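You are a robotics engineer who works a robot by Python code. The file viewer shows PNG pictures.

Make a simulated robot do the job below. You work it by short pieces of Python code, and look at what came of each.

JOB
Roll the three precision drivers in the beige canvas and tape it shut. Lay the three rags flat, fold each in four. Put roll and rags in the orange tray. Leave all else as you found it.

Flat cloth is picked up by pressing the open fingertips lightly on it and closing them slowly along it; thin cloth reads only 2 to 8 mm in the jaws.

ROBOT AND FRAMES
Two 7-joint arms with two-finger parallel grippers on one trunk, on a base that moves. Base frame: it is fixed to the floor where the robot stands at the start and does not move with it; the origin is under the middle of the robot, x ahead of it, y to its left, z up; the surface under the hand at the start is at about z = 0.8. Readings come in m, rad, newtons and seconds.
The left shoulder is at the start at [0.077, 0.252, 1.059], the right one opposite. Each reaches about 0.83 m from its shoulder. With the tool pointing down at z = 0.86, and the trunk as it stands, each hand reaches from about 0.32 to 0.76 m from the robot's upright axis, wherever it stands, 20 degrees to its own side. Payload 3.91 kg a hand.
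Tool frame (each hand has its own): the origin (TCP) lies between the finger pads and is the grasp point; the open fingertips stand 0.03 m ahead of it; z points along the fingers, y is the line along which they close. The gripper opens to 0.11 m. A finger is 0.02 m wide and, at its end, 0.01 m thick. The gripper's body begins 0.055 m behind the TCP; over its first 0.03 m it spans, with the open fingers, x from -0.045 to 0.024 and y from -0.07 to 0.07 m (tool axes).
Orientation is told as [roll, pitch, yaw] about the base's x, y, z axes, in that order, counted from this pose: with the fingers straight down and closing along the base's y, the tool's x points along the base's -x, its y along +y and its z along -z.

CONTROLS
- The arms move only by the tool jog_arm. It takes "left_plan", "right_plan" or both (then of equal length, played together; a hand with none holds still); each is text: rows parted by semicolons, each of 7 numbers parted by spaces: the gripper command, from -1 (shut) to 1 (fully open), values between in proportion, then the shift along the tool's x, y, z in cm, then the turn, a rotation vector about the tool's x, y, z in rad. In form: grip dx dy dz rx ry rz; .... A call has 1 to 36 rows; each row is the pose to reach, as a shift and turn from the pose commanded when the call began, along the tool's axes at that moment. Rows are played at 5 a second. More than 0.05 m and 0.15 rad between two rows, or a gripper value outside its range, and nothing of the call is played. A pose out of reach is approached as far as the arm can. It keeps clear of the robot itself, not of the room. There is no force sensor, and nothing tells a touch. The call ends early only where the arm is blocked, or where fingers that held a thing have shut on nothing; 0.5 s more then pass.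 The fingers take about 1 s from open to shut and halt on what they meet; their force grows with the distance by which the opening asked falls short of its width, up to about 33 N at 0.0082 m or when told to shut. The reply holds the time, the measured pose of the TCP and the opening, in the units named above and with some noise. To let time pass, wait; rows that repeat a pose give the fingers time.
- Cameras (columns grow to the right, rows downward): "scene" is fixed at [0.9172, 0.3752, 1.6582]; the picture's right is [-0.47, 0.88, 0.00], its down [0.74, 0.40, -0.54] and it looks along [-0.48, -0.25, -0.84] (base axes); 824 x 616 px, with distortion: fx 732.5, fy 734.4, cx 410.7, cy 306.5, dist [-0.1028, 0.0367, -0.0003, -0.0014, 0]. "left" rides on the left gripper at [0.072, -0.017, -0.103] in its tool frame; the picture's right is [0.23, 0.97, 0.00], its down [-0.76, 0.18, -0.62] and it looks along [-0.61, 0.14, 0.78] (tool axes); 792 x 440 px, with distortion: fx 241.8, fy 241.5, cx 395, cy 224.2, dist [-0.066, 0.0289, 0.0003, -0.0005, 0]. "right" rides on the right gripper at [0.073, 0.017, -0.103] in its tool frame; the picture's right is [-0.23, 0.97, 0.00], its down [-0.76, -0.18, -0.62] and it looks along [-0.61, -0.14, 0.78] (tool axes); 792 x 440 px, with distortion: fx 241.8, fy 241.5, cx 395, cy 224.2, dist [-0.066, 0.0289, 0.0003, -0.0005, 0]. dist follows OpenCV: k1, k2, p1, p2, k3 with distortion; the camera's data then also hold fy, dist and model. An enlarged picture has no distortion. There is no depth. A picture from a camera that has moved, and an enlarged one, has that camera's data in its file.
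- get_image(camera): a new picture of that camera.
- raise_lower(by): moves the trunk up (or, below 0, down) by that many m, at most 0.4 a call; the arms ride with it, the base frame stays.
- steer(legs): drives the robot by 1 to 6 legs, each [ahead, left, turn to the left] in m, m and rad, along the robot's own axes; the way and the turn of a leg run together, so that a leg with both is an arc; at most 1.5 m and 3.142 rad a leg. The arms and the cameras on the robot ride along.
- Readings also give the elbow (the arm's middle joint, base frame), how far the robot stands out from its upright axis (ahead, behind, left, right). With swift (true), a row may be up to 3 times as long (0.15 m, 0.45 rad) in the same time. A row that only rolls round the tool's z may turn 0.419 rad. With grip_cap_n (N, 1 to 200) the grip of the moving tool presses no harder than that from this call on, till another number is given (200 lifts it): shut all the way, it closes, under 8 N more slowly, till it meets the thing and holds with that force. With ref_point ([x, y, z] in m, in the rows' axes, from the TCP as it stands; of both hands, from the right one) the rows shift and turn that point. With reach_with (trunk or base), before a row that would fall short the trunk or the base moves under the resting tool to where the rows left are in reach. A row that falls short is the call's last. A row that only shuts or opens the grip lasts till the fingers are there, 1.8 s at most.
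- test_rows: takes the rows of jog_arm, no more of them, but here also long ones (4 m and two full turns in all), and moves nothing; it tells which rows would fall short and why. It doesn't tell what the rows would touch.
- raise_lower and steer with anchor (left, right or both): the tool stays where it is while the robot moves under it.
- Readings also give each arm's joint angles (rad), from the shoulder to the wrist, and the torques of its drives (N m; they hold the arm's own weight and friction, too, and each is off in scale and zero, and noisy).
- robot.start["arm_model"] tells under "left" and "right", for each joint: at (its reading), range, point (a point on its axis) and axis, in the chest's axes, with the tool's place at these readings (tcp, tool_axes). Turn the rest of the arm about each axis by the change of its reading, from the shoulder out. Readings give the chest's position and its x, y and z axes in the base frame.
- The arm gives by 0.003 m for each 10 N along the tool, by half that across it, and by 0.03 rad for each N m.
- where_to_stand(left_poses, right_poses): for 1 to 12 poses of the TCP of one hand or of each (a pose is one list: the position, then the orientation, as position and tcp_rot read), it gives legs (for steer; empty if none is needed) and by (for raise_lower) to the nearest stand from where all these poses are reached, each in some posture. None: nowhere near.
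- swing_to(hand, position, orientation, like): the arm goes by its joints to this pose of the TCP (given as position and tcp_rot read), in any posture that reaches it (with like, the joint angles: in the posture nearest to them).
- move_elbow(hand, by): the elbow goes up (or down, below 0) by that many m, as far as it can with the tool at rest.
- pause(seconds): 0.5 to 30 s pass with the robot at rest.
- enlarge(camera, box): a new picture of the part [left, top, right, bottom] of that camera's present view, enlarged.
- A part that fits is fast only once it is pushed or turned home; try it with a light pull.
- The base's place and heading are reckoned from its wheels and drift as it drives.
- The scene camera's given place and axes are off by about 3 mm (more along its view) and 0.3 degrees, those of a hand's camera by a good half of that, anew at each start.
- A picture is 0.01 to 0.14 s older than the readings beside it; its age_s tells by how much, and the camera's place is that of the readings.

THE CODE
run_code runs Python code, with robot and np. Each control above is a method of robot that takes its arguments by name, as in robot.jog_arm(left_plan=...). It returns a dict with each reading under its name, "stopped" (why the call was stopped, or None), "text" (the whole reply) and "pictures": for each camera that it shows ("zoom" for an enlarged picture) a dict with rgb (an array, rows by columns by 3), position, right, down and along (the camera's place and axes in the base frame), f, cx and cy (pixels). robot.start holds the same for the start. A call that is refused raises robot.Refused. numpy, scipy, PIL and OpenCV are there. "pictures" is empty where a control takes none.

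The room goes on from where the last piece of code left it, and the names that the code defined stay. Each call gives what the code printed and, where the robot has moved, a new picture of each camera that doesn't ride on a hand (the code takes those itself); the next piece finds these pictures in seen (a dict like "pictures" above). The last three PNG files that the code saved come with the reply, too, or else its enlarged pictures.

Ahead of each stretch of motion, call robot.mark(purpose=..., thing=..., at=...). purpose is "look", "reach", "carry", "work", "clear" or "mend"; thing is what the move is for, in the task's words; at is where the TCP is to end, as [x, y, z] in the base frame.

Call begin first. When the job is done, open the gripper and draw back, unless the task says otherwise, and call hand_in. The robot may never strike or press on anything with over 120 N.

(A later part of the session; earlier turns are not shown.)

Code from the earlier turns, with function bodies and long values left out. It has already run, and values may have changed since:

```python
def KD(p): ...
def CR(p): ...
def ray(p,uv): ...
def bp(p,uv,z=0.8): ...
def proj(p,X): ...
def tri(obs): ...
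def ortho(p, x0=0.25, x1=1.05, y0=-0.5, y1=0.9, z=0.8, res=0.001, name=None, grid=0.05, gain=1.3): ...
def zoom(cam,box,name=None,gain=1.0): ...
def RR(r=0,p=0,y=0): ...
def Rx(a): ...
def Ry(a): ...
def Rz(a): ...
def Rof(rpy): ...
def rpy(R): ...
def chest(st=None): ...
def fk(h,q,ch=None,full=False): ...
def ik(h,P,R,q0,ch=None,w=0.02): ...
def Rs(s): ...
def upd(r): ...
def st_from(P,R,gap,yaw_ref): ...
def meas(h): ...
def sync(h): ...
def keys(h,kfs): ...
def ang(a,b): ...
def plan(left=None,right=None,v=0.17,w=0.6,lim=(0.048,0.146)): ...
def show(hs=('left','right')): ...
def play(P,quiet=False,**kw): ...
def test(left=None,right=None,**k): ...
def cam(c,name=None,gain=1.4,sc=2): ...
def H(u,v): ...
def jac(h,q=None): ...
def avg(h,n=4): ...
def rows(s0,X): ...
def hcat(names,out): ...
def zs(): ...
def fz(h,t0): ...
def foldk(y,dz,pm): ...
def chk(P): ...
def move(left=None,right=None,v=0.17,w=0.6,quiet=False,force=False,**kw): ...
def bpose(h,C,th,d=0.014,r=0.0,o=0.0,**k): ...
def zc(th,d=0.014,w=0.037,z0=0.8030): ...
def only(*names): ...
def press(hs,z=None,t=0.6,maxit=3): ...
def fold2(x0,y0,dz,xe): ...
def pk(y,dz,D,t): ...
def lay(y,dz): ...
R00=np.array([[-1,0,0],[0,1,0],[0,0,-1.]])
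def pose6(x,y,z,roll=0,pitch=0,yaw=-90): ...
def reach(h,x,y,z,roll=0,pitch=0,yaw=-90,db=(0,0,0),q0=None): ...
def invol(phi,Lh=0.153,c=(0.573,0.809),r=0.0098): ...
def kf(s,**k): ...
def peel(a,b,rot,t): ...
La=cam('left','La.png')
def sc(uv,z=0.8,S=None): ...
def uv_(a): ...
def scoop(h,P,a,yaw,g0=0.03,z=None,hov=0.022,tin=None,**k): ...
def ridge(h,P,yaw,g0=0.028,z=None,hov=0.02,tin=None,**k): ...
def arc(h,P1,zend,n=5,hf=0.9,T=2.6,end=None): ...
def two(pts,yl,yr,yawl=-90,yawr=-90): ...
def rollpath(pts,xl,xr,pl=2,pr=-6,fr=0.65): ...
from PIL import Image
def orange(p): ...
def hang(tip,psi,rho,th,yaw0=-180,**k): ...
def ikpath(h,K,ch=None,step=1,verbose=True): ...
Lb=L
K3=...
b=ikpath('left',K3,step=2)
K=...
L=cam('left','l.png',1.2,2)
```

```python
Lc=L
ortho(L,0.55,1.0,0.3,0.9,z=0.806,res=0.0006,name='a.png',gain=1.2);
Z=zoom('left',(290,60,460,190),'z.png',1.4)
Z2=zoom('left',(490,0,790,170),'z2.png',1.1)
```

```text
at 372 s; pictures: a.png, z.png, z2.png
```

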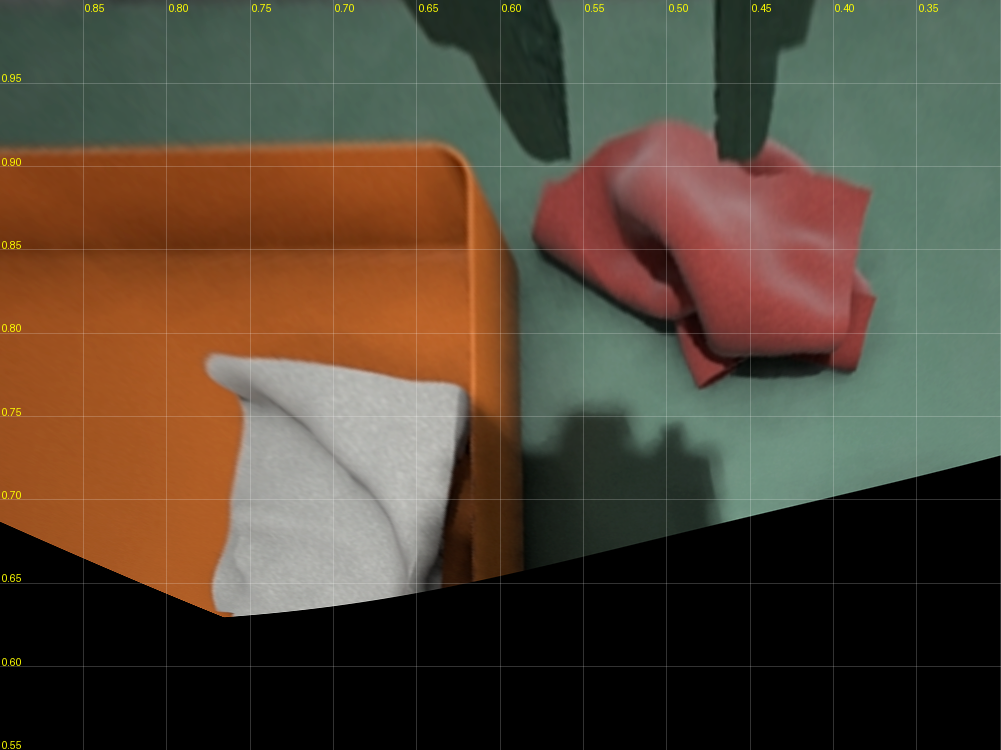

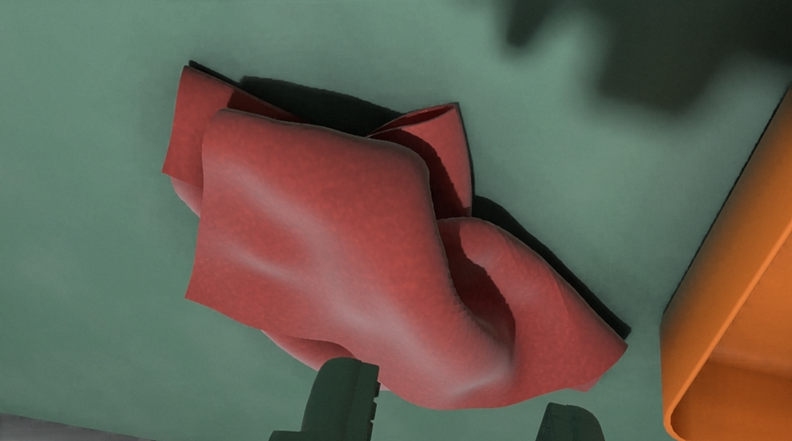

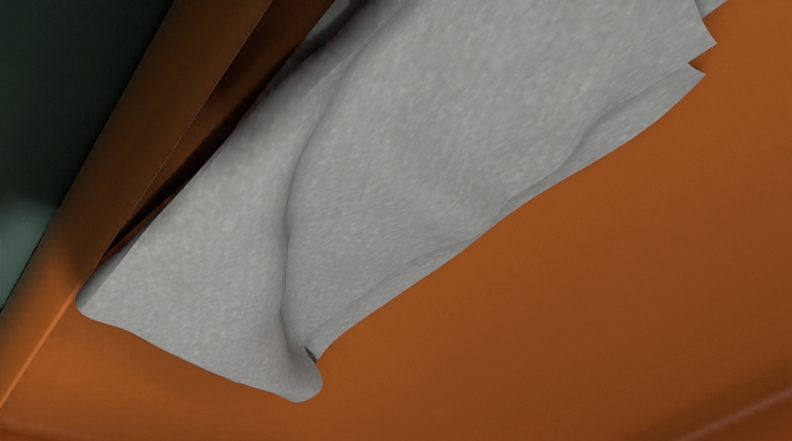

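```python
Zc=Z
print('top corner',tri([(La,H(1157,319)),(Zc,(185,297))]))
print('2nd corner',tri([(La,H(1087,308)),(Zc,(163,171))]))
print('fold end',tri([(La,H(1044,282)),(Zc,(184,66))]))
print('mid pt',tri([(La,H(1115,120)),(Zc,(456,103))]))
print('top flap fold',tri([(La,H(1070,270)),(Zc,(212,118))]))
crop=lambda p,b,s,g=1.4: Image.fromarray(np.clip(p['rgb']*g,0,255).astype(np.uint8)).crop(b).resize(((b[2]-b[0])*s,(b[3]-b[1])*s),Image.LANCZOS)
crop(La,(500,0,740,180),5).save('a.png'); crop(Lb,(300,0,420,70),8).save('b.png')
for x in (0.85,0.865,0.88):
  for p in (-15,-20,-25,-30):
    s=np.array([x,0.395,0.80,0,p,0,0]);P=s[:3]-0.03*Rs(s)[:,2]
    ok,q=reach('left',*P,0,p,0);print(x,p,ok,np.round(q[3],2),end=' | ')
  print()
```

```text
top corner (array([0.8676, 0.3849, 0.8234]), [0.0011, 0.0011])
2nd corner (array([0.8144, 0.3793, 0.8147]), [0.0009, 0.0009])
fold end (array([0.7795, 0.3871, 0.8031]), [0.0005, 0.0005])
mid pt (array([0.7696, 0.4819, 0.8003]), [0.0004, 0.0004])
top flap fold (array([0.794 , 0.3975, 0.8047]), [0.0022, 0.0022])
0.85 -15 False 0.19 | 0.85 -20 True 0.37 | 0.85 -25 True 0.68 | 0.85 -30 True 0.86 | 
0.865 -15 False 0.19 | 0.865 -20 False 0.19 | 0.865 -25 True 0.43 | 0.865 -30 True 0.7 | 
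0.88 -15 False 0.19 | 0.88 -20 False 0.19 | 0.88 -25 False 0.19 | 0.88 -30 True 0.46 |
at 372 s; pictures: a.png, b.png
```

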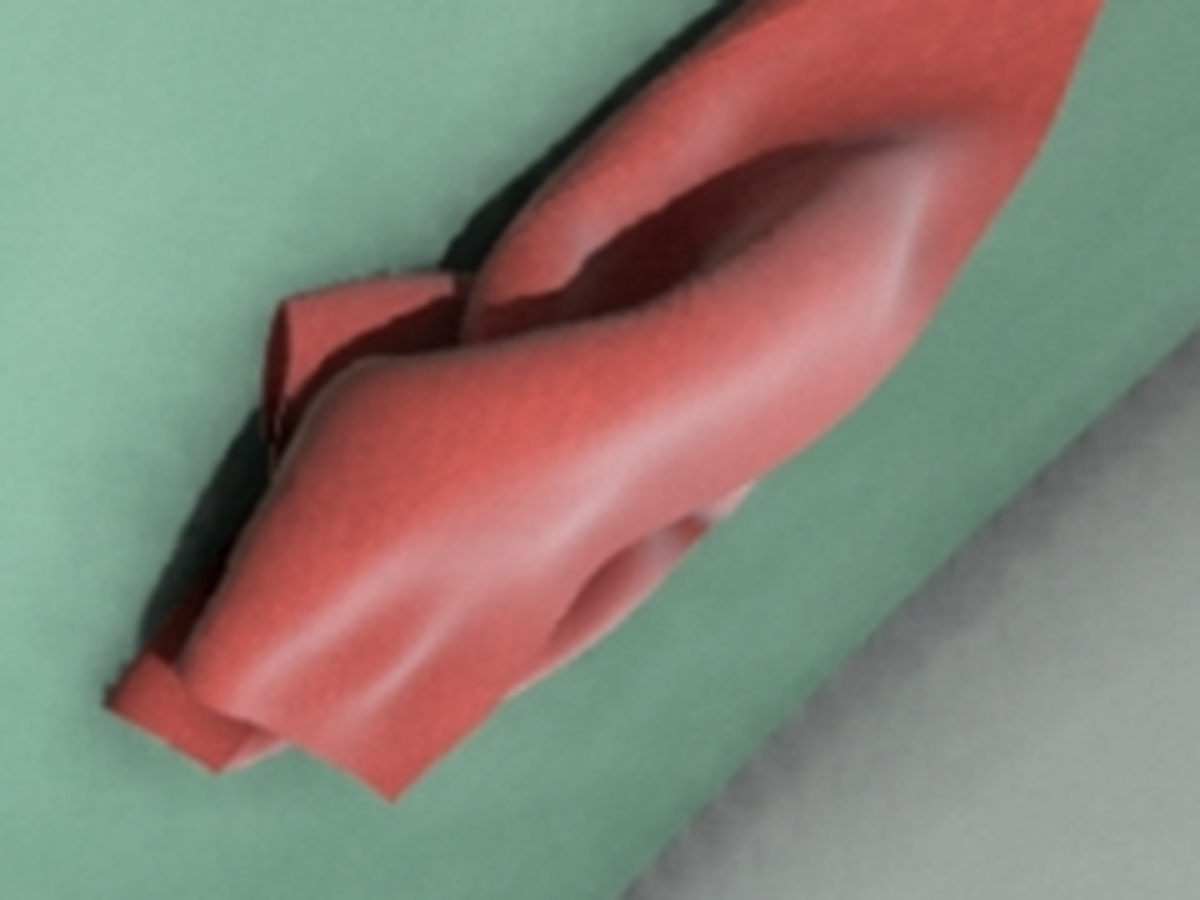

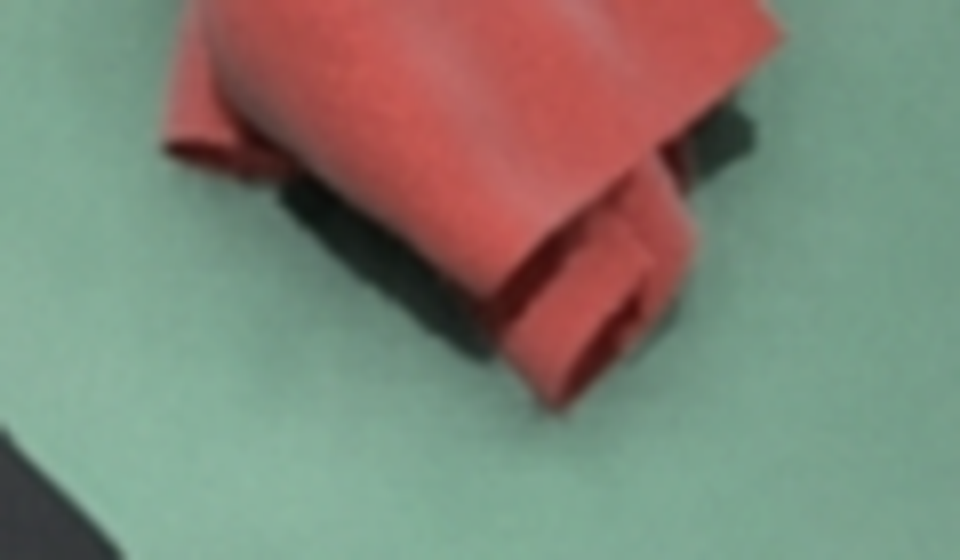

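```python
S=cam('scene')
print(tri([(La,H(991,194)),(S,(582,548))]),tri([(La,H(815,208)),(S,(582,491))]))
def tilt(az,t,yaw):   # fingers lean by t toward azimuth az
    R=Rz(az)@Ry(-t)@Rz(-az)@Rz(yaw)@R00
    s=st_from([0,0,0],R,0,yaw);return dict(roll=s[3],pitch=s[4],yaw=s[5])
def campos(tip,o,h='left'):
    R=Rs(np.array([0,0,0,o['roll'],o['pitch'],o['yaw'],0]));P=np.array(tip)-0.03*R[:,2]
    c=np.array([0.072,-0.017,-0.103]) if h=='left' else np.array([0.073,0.017,-0.103])
    a=np.array([-0.61,0.14 if h=='left' else -0.14,0.78])
    return P,P+R@c,P+R@(c-0.03*a)
for az,t in ((0,25),(-20,27),(-30,28),(-35,30),(-45,33)):
    o=tilt(az,t,az);P,c,cb=campos([0.85,0.405,0.803],o)
    ok,q=reach('left',*P,o['roll'],o['pitch'],o['yaw']);print(az,t,ok,np.round(q,2),np.round(c,3),np.round(cb,3))
```

```text
(array([0.6615, 0.4398, 0.8918]), [0.0014, 0.0014]) (array([0.5947, 0.4164, 0.8716]), [0.0035, 0.0035])
0 25 True [ 2.06  0.36 -1.58  0.68  1.4  -1.07  0.37] [0.729 0.388 0.893] [0.702 0.384 0.907]
-20 27 True [ 2.02  0.4  -1.49  0.67  1.52 -1.04 -0.11] [0.727 0.432 0.889] [0.7   0.437 0.901]
-30 28 True [ 2.    0.39 -1.42  0.57  1.6  -1.06 -0.39] [0.732 0.453 0.887] [0.707 0.463 0.899]
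-35 30 True [ 1.99  0.39 -1.39  0.56  1.65 -1.06 -0.53] [0.735 0.465 0.882] [0.71  0.477 0.893]
-45 33 True [ 1.98  0.32 -1.28  0.33  1.73 -1.12 -0.9 ] [0.744 0.487 0.875] [0.721 0.504 0.885]
at 372 s; pictures: none, as the robot has not moved
```

```python
o=tilt(-30,31,-48);print(o)
G=np.array([0.8625,0.3935,0.813]);d=Rs(np.array([0,0,0,o['roll'],o['pitch'],o['yaw'],0]))[:,2]
print(campos(G,o))
K=[dict(tip=G-0.045*d,g=0.066,t=1.6,**o)]
print(ikpath('left',K+[dict(tip=G,t=0.6)],step=3))
robot.mark(purpose='reach',thing='red rag corner',at=list(G-0.03*d))
move(left=K)
L=cam('left','l.png',1.2,2)
Z=zoom('left',(280,40,540,230),'z.png',1.3)
```

```text
{'roll': np.float64(-14.922901379909785), 'pitch': np.float64(-27.49069070167861), 'yaw': np.float64(-44.330153008289315)}
(array([0.8491, 0.4012, 0.8387]), array([0.7515, 0.4646, 0.889 ]), array([0.728 , 0.4801, 0.8995]))
0 [  0.71   0.49   1.01  -0.   -22.     0.  ] [ 2.37  0.87 -1.53  1.4   1.48 -1.47  0.53] 0.0 0.0
3 [  0.75   0.46   0.97  -6.61 -24.43 -19.63] [ 2.26  0.78 -1.51  1.25  1.51 -1.3   0.12] 0.0 0.0
6 [  0.8    0.43   0.91 -13.2  -26.86 -39.2 ] [ 2.12  0.62 -1.47  1.    1.57 -1.13 -0.38] 0.0 0.0
9 [  0.84   0.41   0.86 -14.92 -27.49 -44.33] [ 2.04  0.45 -1.44  0.7   1.61 -1.04 -0.64] 0.0 0.0
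[]
rows 8 t 374.5
left meas [  0.8289   0.4125   0.8767 -14.8919 -27.1922 -44.4017   0.0646] 
   err mm [-0.1 -0.3 -0.6] deg [ 0.   0.3 -0.1] q [2.08, 0.508, -1.456, 0.806, 1.607, -1.073, -0.579] tau [15.28, 1.16, 6.99, 0.01, 0.06, 0.68, 0.11]
at 374 s; pictures: scene, l.png, z.png
```

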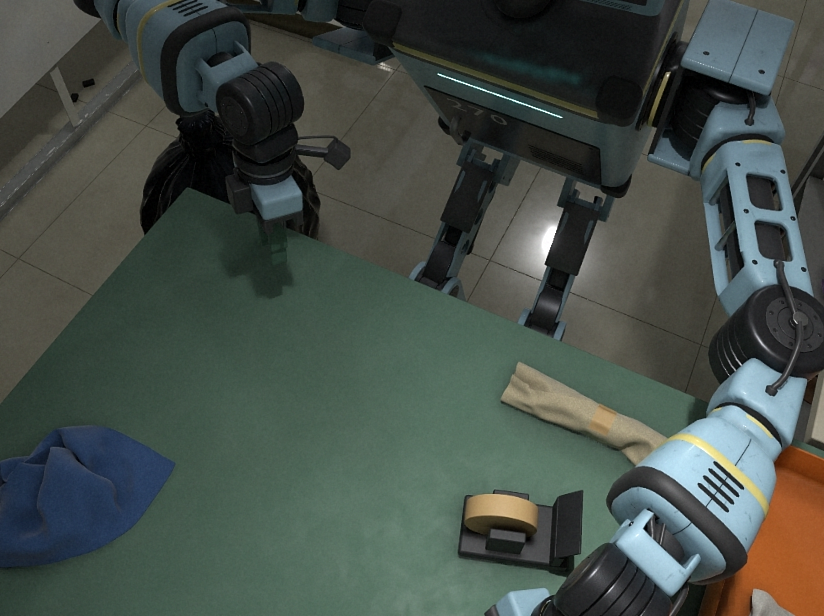

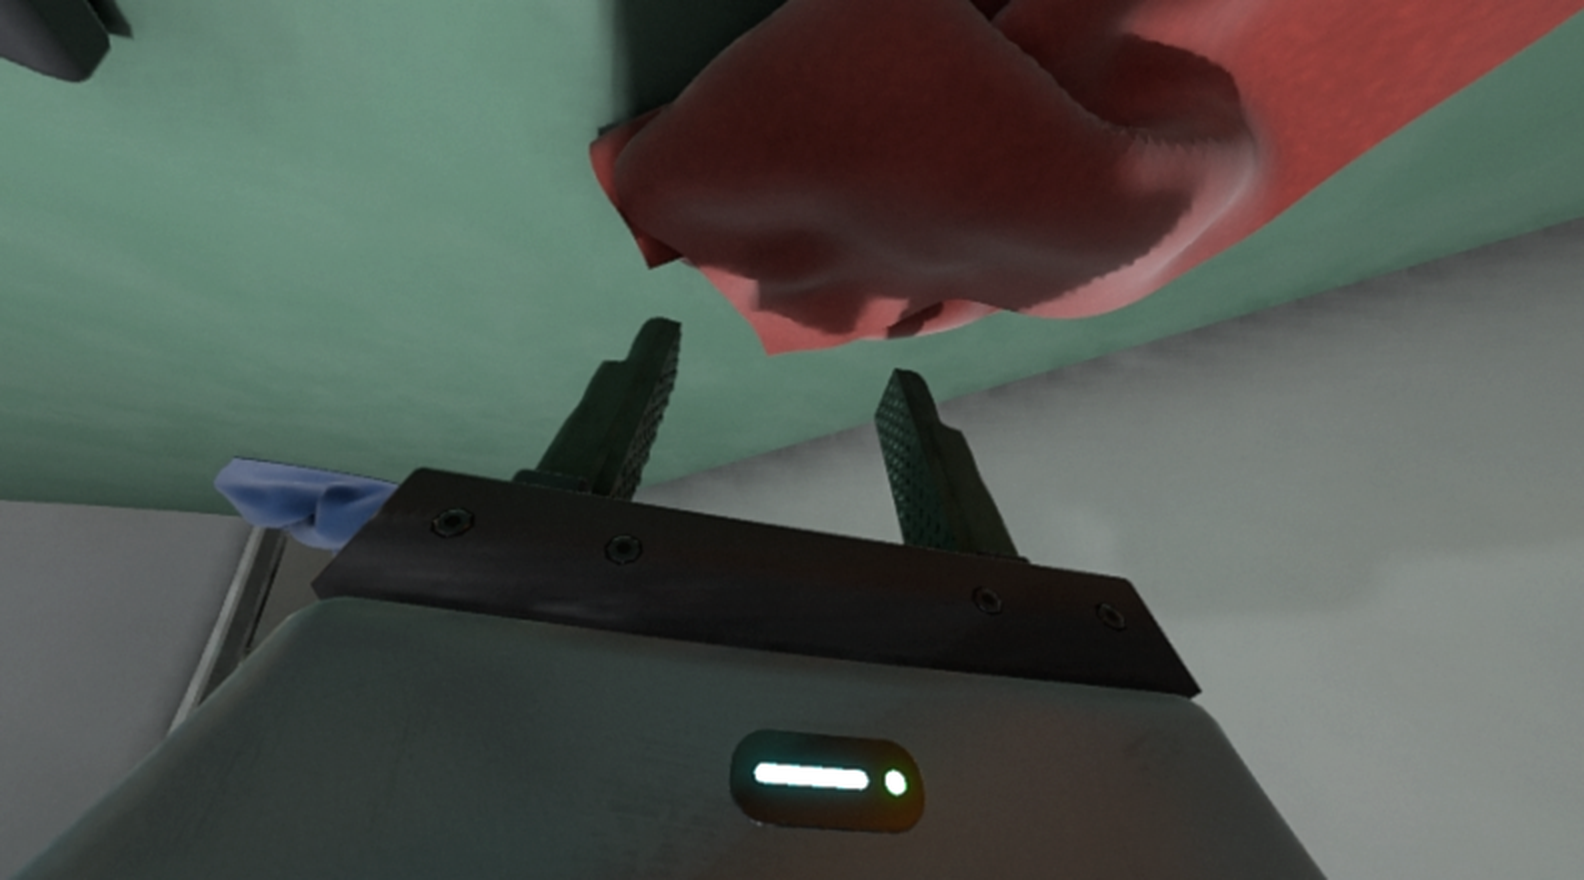

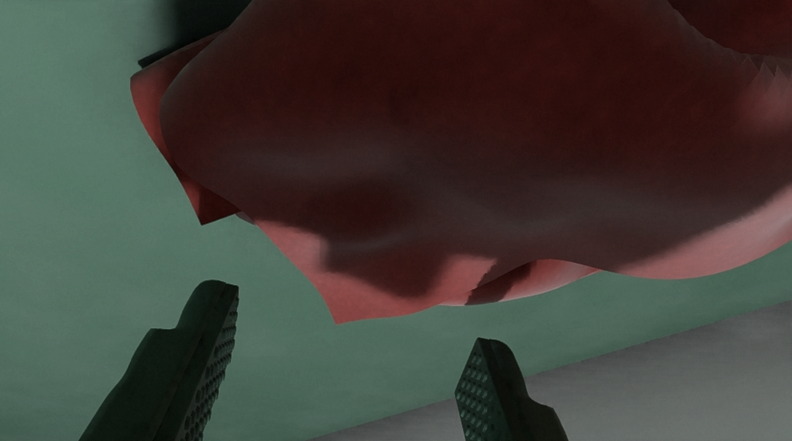

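```python
Zd=Z
C,e=tri([(La,H(1157,319)),(Zc,(185,297)),(Zd,(336,323))]);print(C,e)
print(tri([(Zc,(185,297)),(Zd,(336,323))]))
print('2nd',tri([(Zc,(163,171)),(Zd,(202,224))]))
# edges: intersect rays of Zd with the plane through Zc camera and the edge line
def edge_pts(pA,a,b,pB,uvs):
    o=np.array(pA['position']);n=np.cross(ray(pA,a)[0],ray(pA,b)[0]);oB=np.array(pB['position'])
    return [oB+dd*((o-oB)@n)/(dd@n) for dd in ray(pB,np.array(uvs,float))]
print('edge1',np.round(edge_pts(Zc,(185,297),(200,225),Zd,[(320,290),(290,260),(258,225)]),4))
print('edge2',np.round(edge_pts(La,H(1157,319),H(1203,279),Zd,[(390,315),(440,305),(470,293)]),4))
print('lower fold',tri([(Zc,(174,185)),(Lb,(300+697/8,245/8))]))
print('lower far', bp(Zc,(265,332),0.805),bp(Zc,(320,365),0.805),bp(Zd,(450,305),0.805),bp(Zd,(530,298),0.805))
```

```text
[0.8562 0.3879 0.8335] [0.0011, 0.0015, 0.0005]
(array([0.8575, 0.3872, 0.8331]), [0.001, 0.001])
2nd (array([0.804 , 0.3834, 0.8279]), [0.0005, 0.0005])
edge1 [[0.8442 0.3902 0.828 ]
 [0.8245 0.3951 0.8314]
 [0.808  0.3992 0.8332]]
edge2 [[0.857  0.4072 0.8374]
 [0.8662 0.42   0.8342]
 [0.8835 0.424  0.8219]]
lower fold (array([0.8217, 0.3819, 0.8145]), [0.001, 0.001])
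lower far [0.8994 0.4142 0.805 ] [0.9144 0.4415 0.805 ] [0.9104 0.4057 0.805 ] [0.926  0.4337 0.805 ]
at 374 s; pictures: none, as the robot has not moved
```

```python
G=np.array([0.8535,0.3935,0.8195])
robot.mark(purpose='reach',thing='red rag corner',at=list(G-0.03*d))
move(left=[dict(tip=G,g=0.058,t=0.8),dict(g=0.013,t=1.2),dict(g=0,t=0.2)])
L=cam('left','l.png',1.5,2)
```

```text
rows 11 t 384.6
left meas [  0.8404   0.4011   0.8447 -15.1709 -27.3179 -44.3181   0.0036] 
   err mm [ 0.3 -0.1 -0.5] deg [-0.2  0.2  0. ] q [2.03, 0.426, -1.433, 0.675, 1.609, -1.03, -0.646] tau [15.78, 0.69, 6.38, 0.11, 0.18, 0.58, 0.09]
at 385 s; pictures: scene, l.png
```

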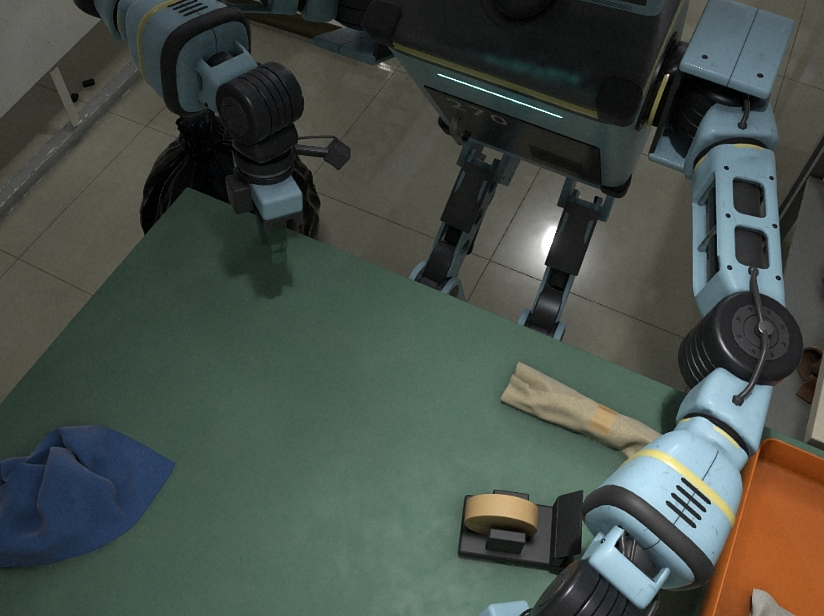

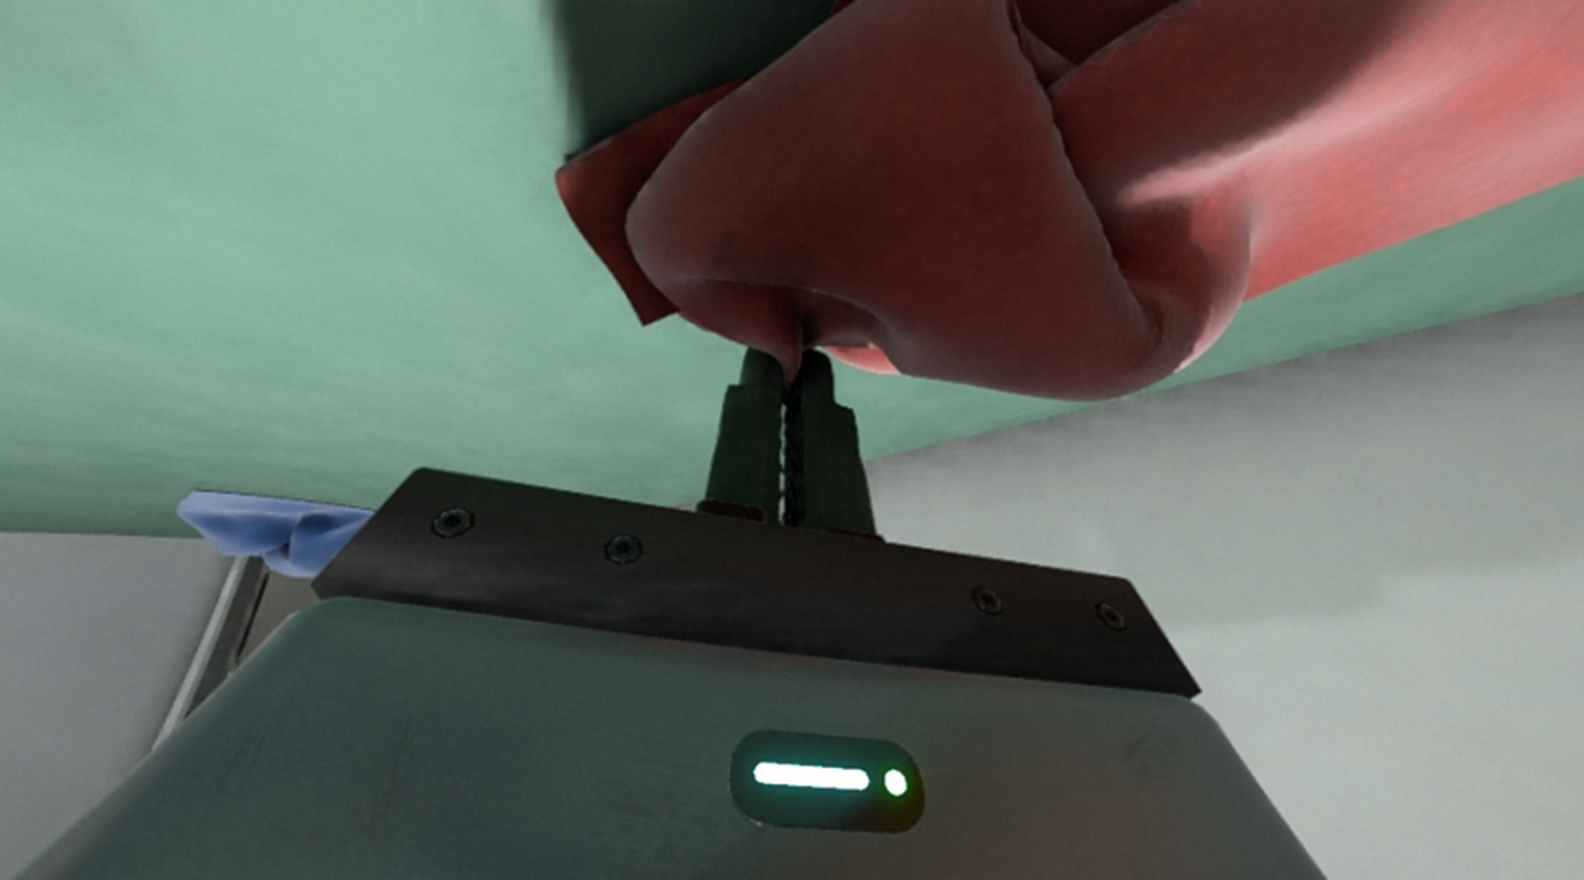

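```python
K=[dict(tip=[0.845,0.375,0.93],t=0.8,**tilt(-28,34,-52)),dict(tip=[0.825,0.31,1.10],t=1.0,**tilt(-24,44,-65)),dict(tip=[0.785,0.215,1.235],t=1.2,**tilt(-24,52,-85))]
b=ikpath('left',K,step=3);test(left=K)
if not b:
    robot.mark(purpose='work',thing='red rag',at=[0.765,0.225,1.25])
    move(left=K)
    L=cam('left','l.png',1.2,2);S=cam('scene','s.png',1.3,2)
```

```text
0 [  0.84   0.4    0.85 -14.92 -27.49 -44.33] [ 2.02  0.42 -1.44  0.67  1.61 -1.02 -0.65] 0.0 0.0
3 [  0.83   0.39   0.92 -15.11 -29.63 -46.59] [ 2.13  0.49 -1.44  0.84  1.58 -1.09 -0.56] 0.0 0.0
6 [  0.82   0.36   1.02 -15.58 -34.57 -51.33] [ 2.27  0.51 -1.43  0.97  1.54 -1.15 -0.51] 0.0 0.0
9 [  0.81   0.32   1.12 -16.41 -41.42 -58.76] [ 2.41  0.47 -1.41  1.04  1.5  -1.18 -0.53] 0.0 0.0
12 [  0.78   0.26   1.21 -17.7  -46.55 -68.92] [ 2.54  0.38 -1.39  1.04  1.49 -1.22 -0.62] 0.0 0.0
15 [  0.76   0.22   1.25 -18.69 -49.46 -76.33] [ 2.62  0.3  -1.37  1.    1.49 -1.24 -0.71] 0.0 0.0
15 rows: every row is in reach
rows 15 t 388.1
left meas [  0.7637   0.2246   1.253  -18.6969 -49.2991 -76.1967   0.0034] 
   err mm [ 0.3 -0.  -0.5] deg [-0.   0.2  0.1] q [2.625, 0.293, -1.361, 0.986, 1.484, -1.25, -0.714] tau [13.51, 0.36, 7.42, -1.22, -0.16, 1.03, 0.06]
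at 389 s; pictures: scene, l.png, s.png
```

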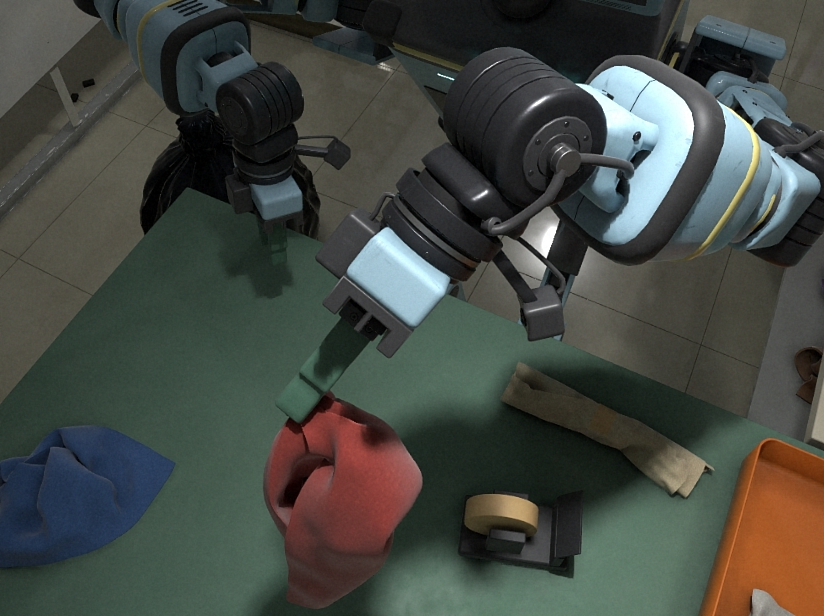

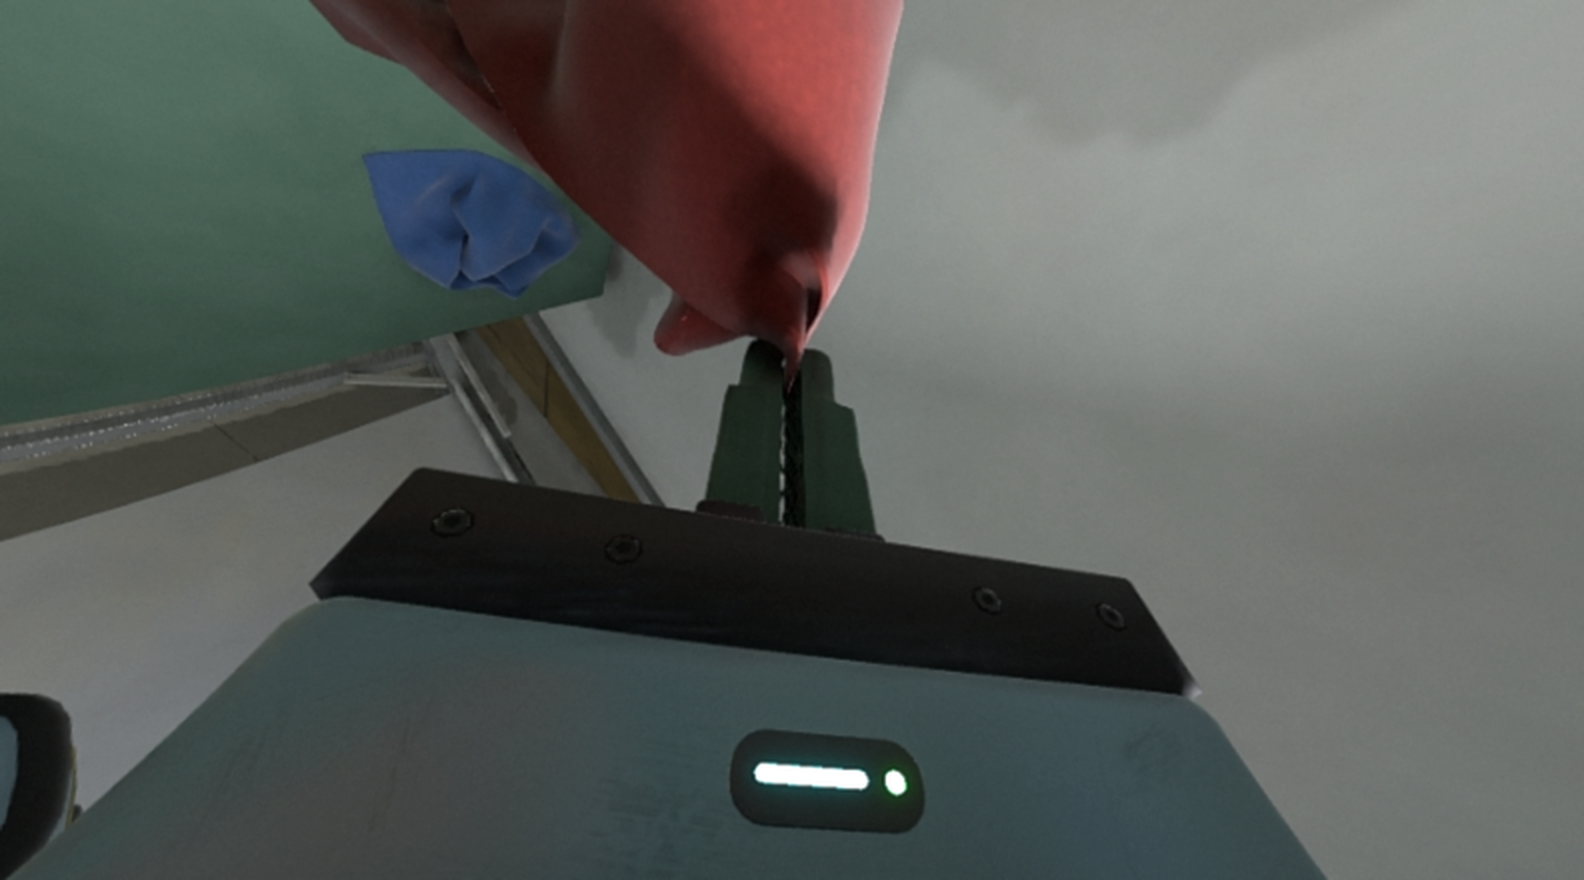

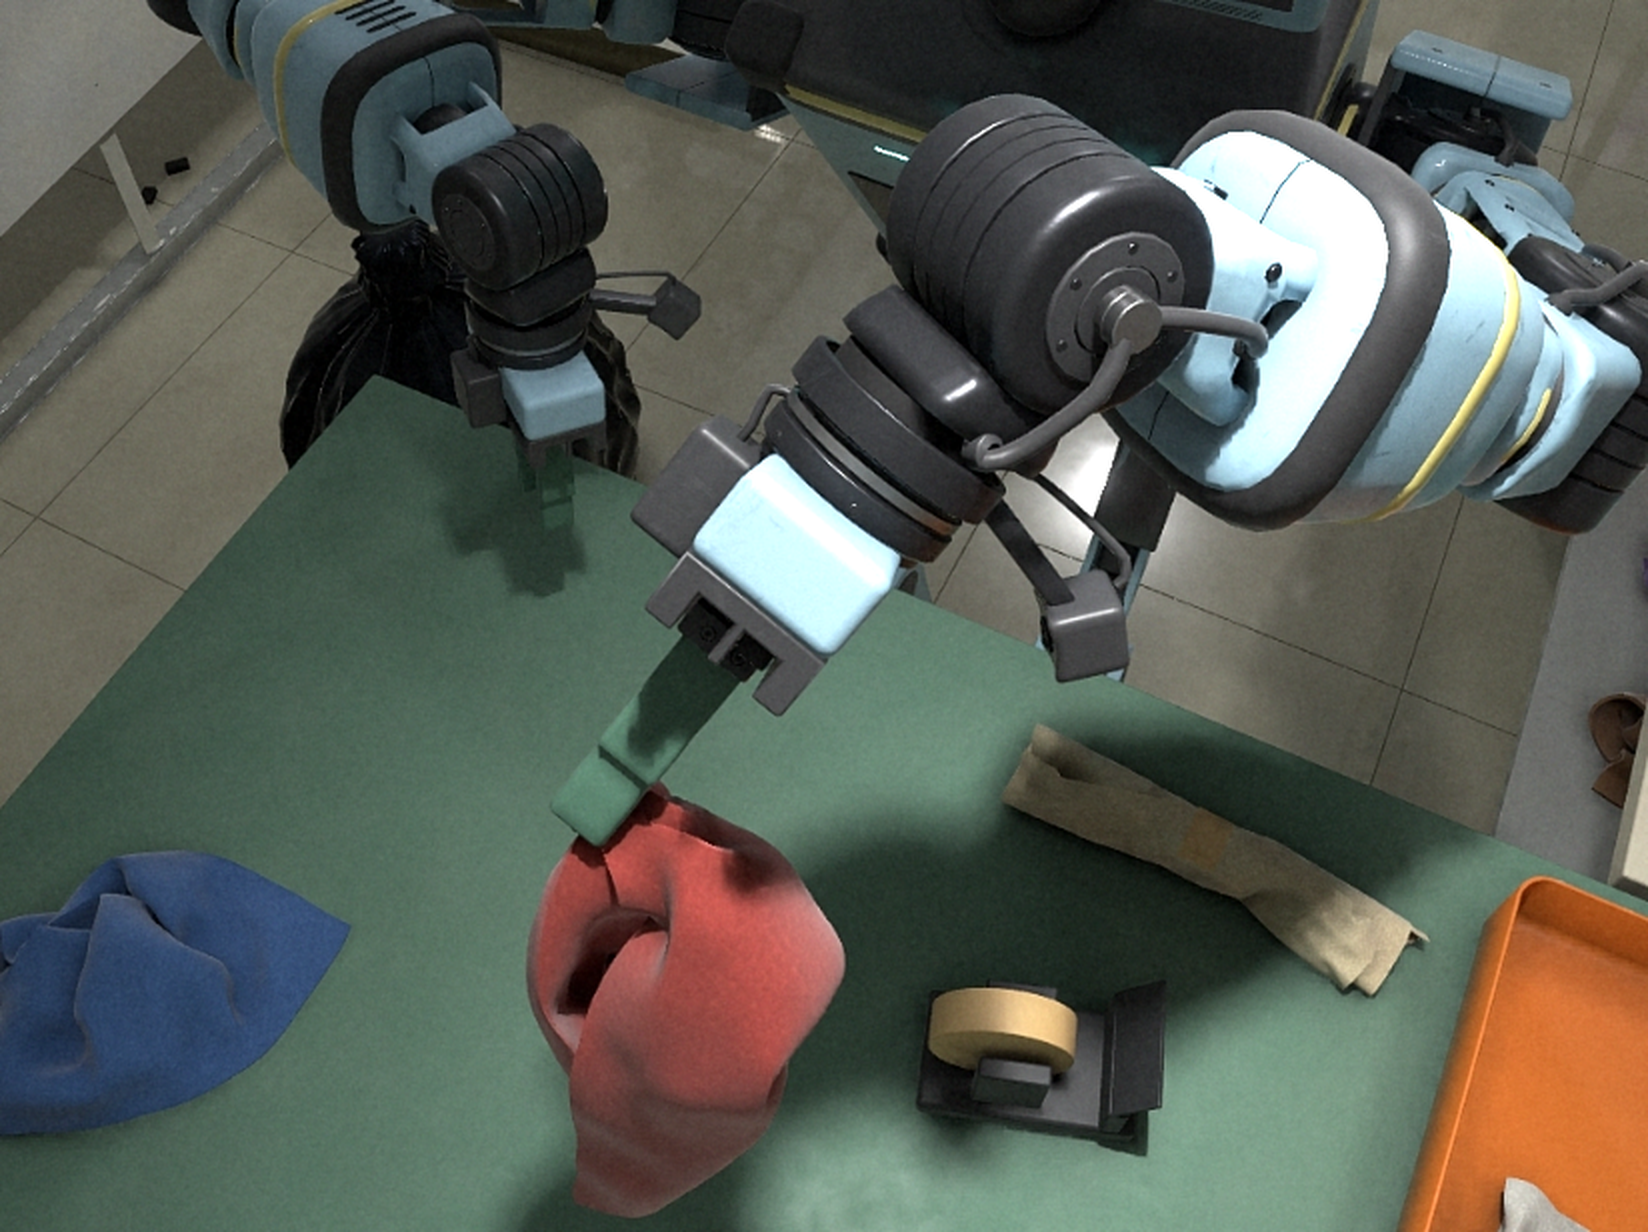

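```python
Z=zoom('scene',(210,370,500,616),'z.png',1.6)
Z2=zoom('left',(140,0,480,200),'z2.png',1.5)
```

```text
at 389 s; pictures: z.png, z2.png
```

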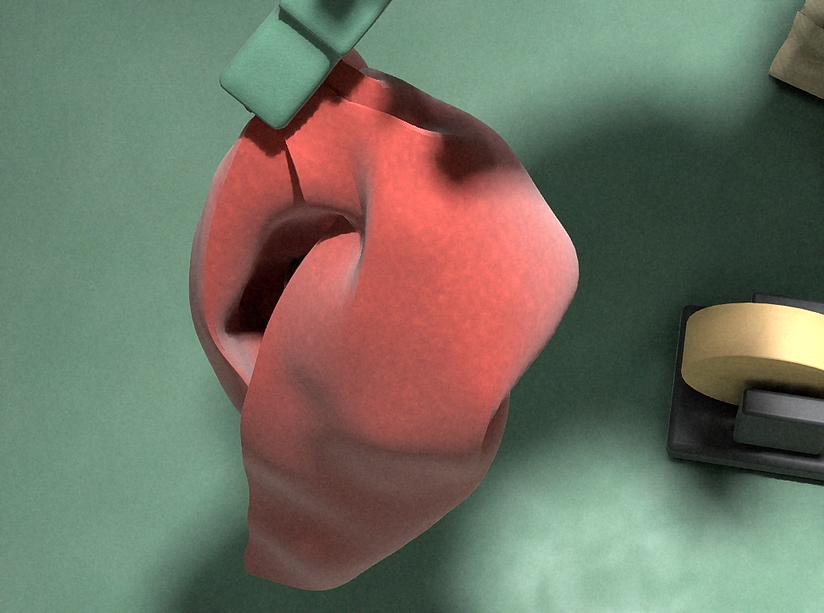

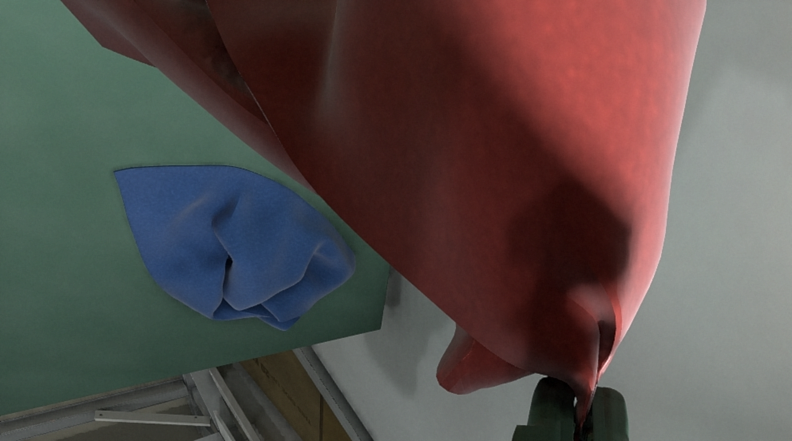

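```python
print(tri([(Z,(350,52)),(Z2,(447,388))]))
# epipolar helper
def epi(pA,uv,pB,ds):
    o=np.array(pA['position']);dd=ray(pA,uv)[0];P=o+np.outer(ds,dd);return np.c_[P,proj(pB,P)]
print(np.round(epi(Z2,(447,388),Z,np.arange(0.12,0.3,0.02)),3))
print(np.round(epi(Z2,(102,47),Z,np.arange(0.16,0.5,0.04)),3))
print(np.round(epi(Z,(246,570),Z2,np.arange(0.5,0.85,0.04)),3))
Z3=zoom('left',(310,110,440,200),'z.png',2.0)
Z4=zoom('scene',(265,375,385,465),'z2.png',1.6)
```

```text
(array([0.7501, 0.2224, 1.217 ]), [0.003, 0.003])
[[  0.742   0.23    1.224 383.255  19.103]
 [  0.752   0.215   1.215 321.149  38.311]
 [  0.762   0.2     1.206 260.72   57.   ]
 [  0.771   0.185   1.197 201.901  75.192]
 [  0.781   0.17    1.188 144.628  92.905]
 [  0.79    0.154   1.179  88.841 110.159]
 [  0.8     0.139   1.171  34.482 126.97 ]
 [  0.81    0.124   1.162 -18.501 143.357]
 [  0.819   0.109   1.153 -70.162 159.334]]
[[  0.714   0.244   1.14  487.904  87.811]
 [  0.721   0.225   1.106 430.544 124.408]
 [  0.728   0.206   1.071 378.725 157.47 ]
 [  0.736   0.187   1.037 331.681 187.485]
 [  0.743   0.167   1.003 288.78  214.856]
 [  0.75    0.148   0.968 249.5   239.918]
 [  0.758   0.129   0.934 213.399 262.951]
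 [  0.765   0.11    0.9   180.107 284.192]
 [  0.772   0.091   0.865 149.309 303.842]]
[[   0.874    0.263    1.173  714.187  114.916]
 [   0.871    0.255    1.134  628.233   66.883]
 [   0.868    0.246    1.095  551.634   24.077]
 [   0.864    0.237    1.056  482.94   -14.311]
 [   0.861    0.228    1.017  420.989  -48.931]
 [   0.857    0.219    0.979  364.834  -80.313]
 [   0.854    0.21     0.94   313.697 -108.889]
 [   0.85     0.201    0.901  266.936 -135.021]
 [   0.847    0.192    0.862  224.01  -159.009]]
at 389 s; pictures: z.png, z2.png
```

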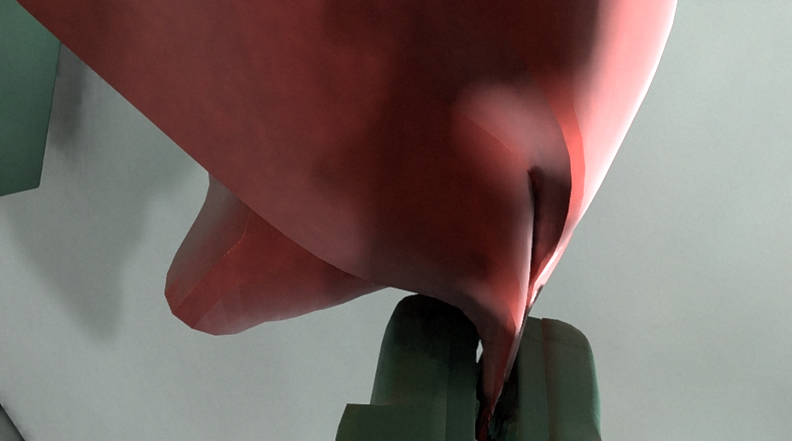

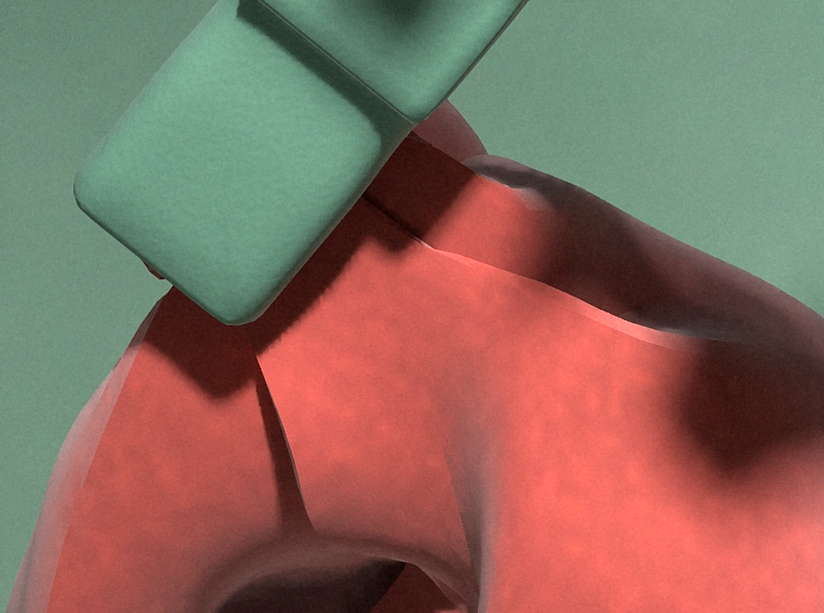

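```python
KL=[dict(tip=[0.765,0.20,1.10],t=0.8,**tilt(-22,42,-100)),dict(tip=[0.68,0.13,0.95],t=1.0,**tilt(-15,25,-113)),dict(tip=[0.59,0.055,0.855],t=0.8,**tilt(0,15,-122)),dict(tip=[0.535,0.005,0.818],t=0.6,**tilt(20,14,-125))]
KR=[dict(p=[0.49,-0.11,0.96],t=0.8),dict(p=[0.47,-0.19,0.99],t=1.0,pitch=-12,yaw=-15),dict(p=[0.465,-0.22,1.0],t=0.8,yaw=0,pitch=-14,roll=8),dict(t=0.6,yaw=8,roll=12)]
test(left=KL,right=KR)
robot.mark(purpose='mend',thing='red rag',at=[0.53,0.0,0.847])
move(left=KL,right=KR)
L=cam('left','l.png',1.3,2);S=cam('scene','s.png',1.3,2);R=cam('right','r.png',1.5,2)
```

```text
16 rows: every row is in reach
rows 16 t 392.7
left meas [   0.5283    0.0023    0.8471    4.6177  -12.9733 -125.3049    0.0034] 
   err mm [ 0.1 -0.2 -0. ] deg [-0.1  0.2  0.2] q [2.264, -0.202, -1.758, 1.396, 1.499, -1.471, -0.574] tau [11.39, 1.95, 9.64, -1.25, -0.15, 0.03, 0.0]
right meas [  0.4642  -0.2199   1.0003  11.8736 -13.8927   8.0705   0.0288] 
   err mm [-0.8  0.1  0.3] deg [-0.1  0.1  0.1] q [2.648, 1.468, -1.646, 2.218, -1.288, 1.555, -2.513] tau [7.4, -5.27, 7.22, -3.09, 0.2, -0.28, -0.13]
at 393 s; pictures: scene, l.png, s.png, r.png
```

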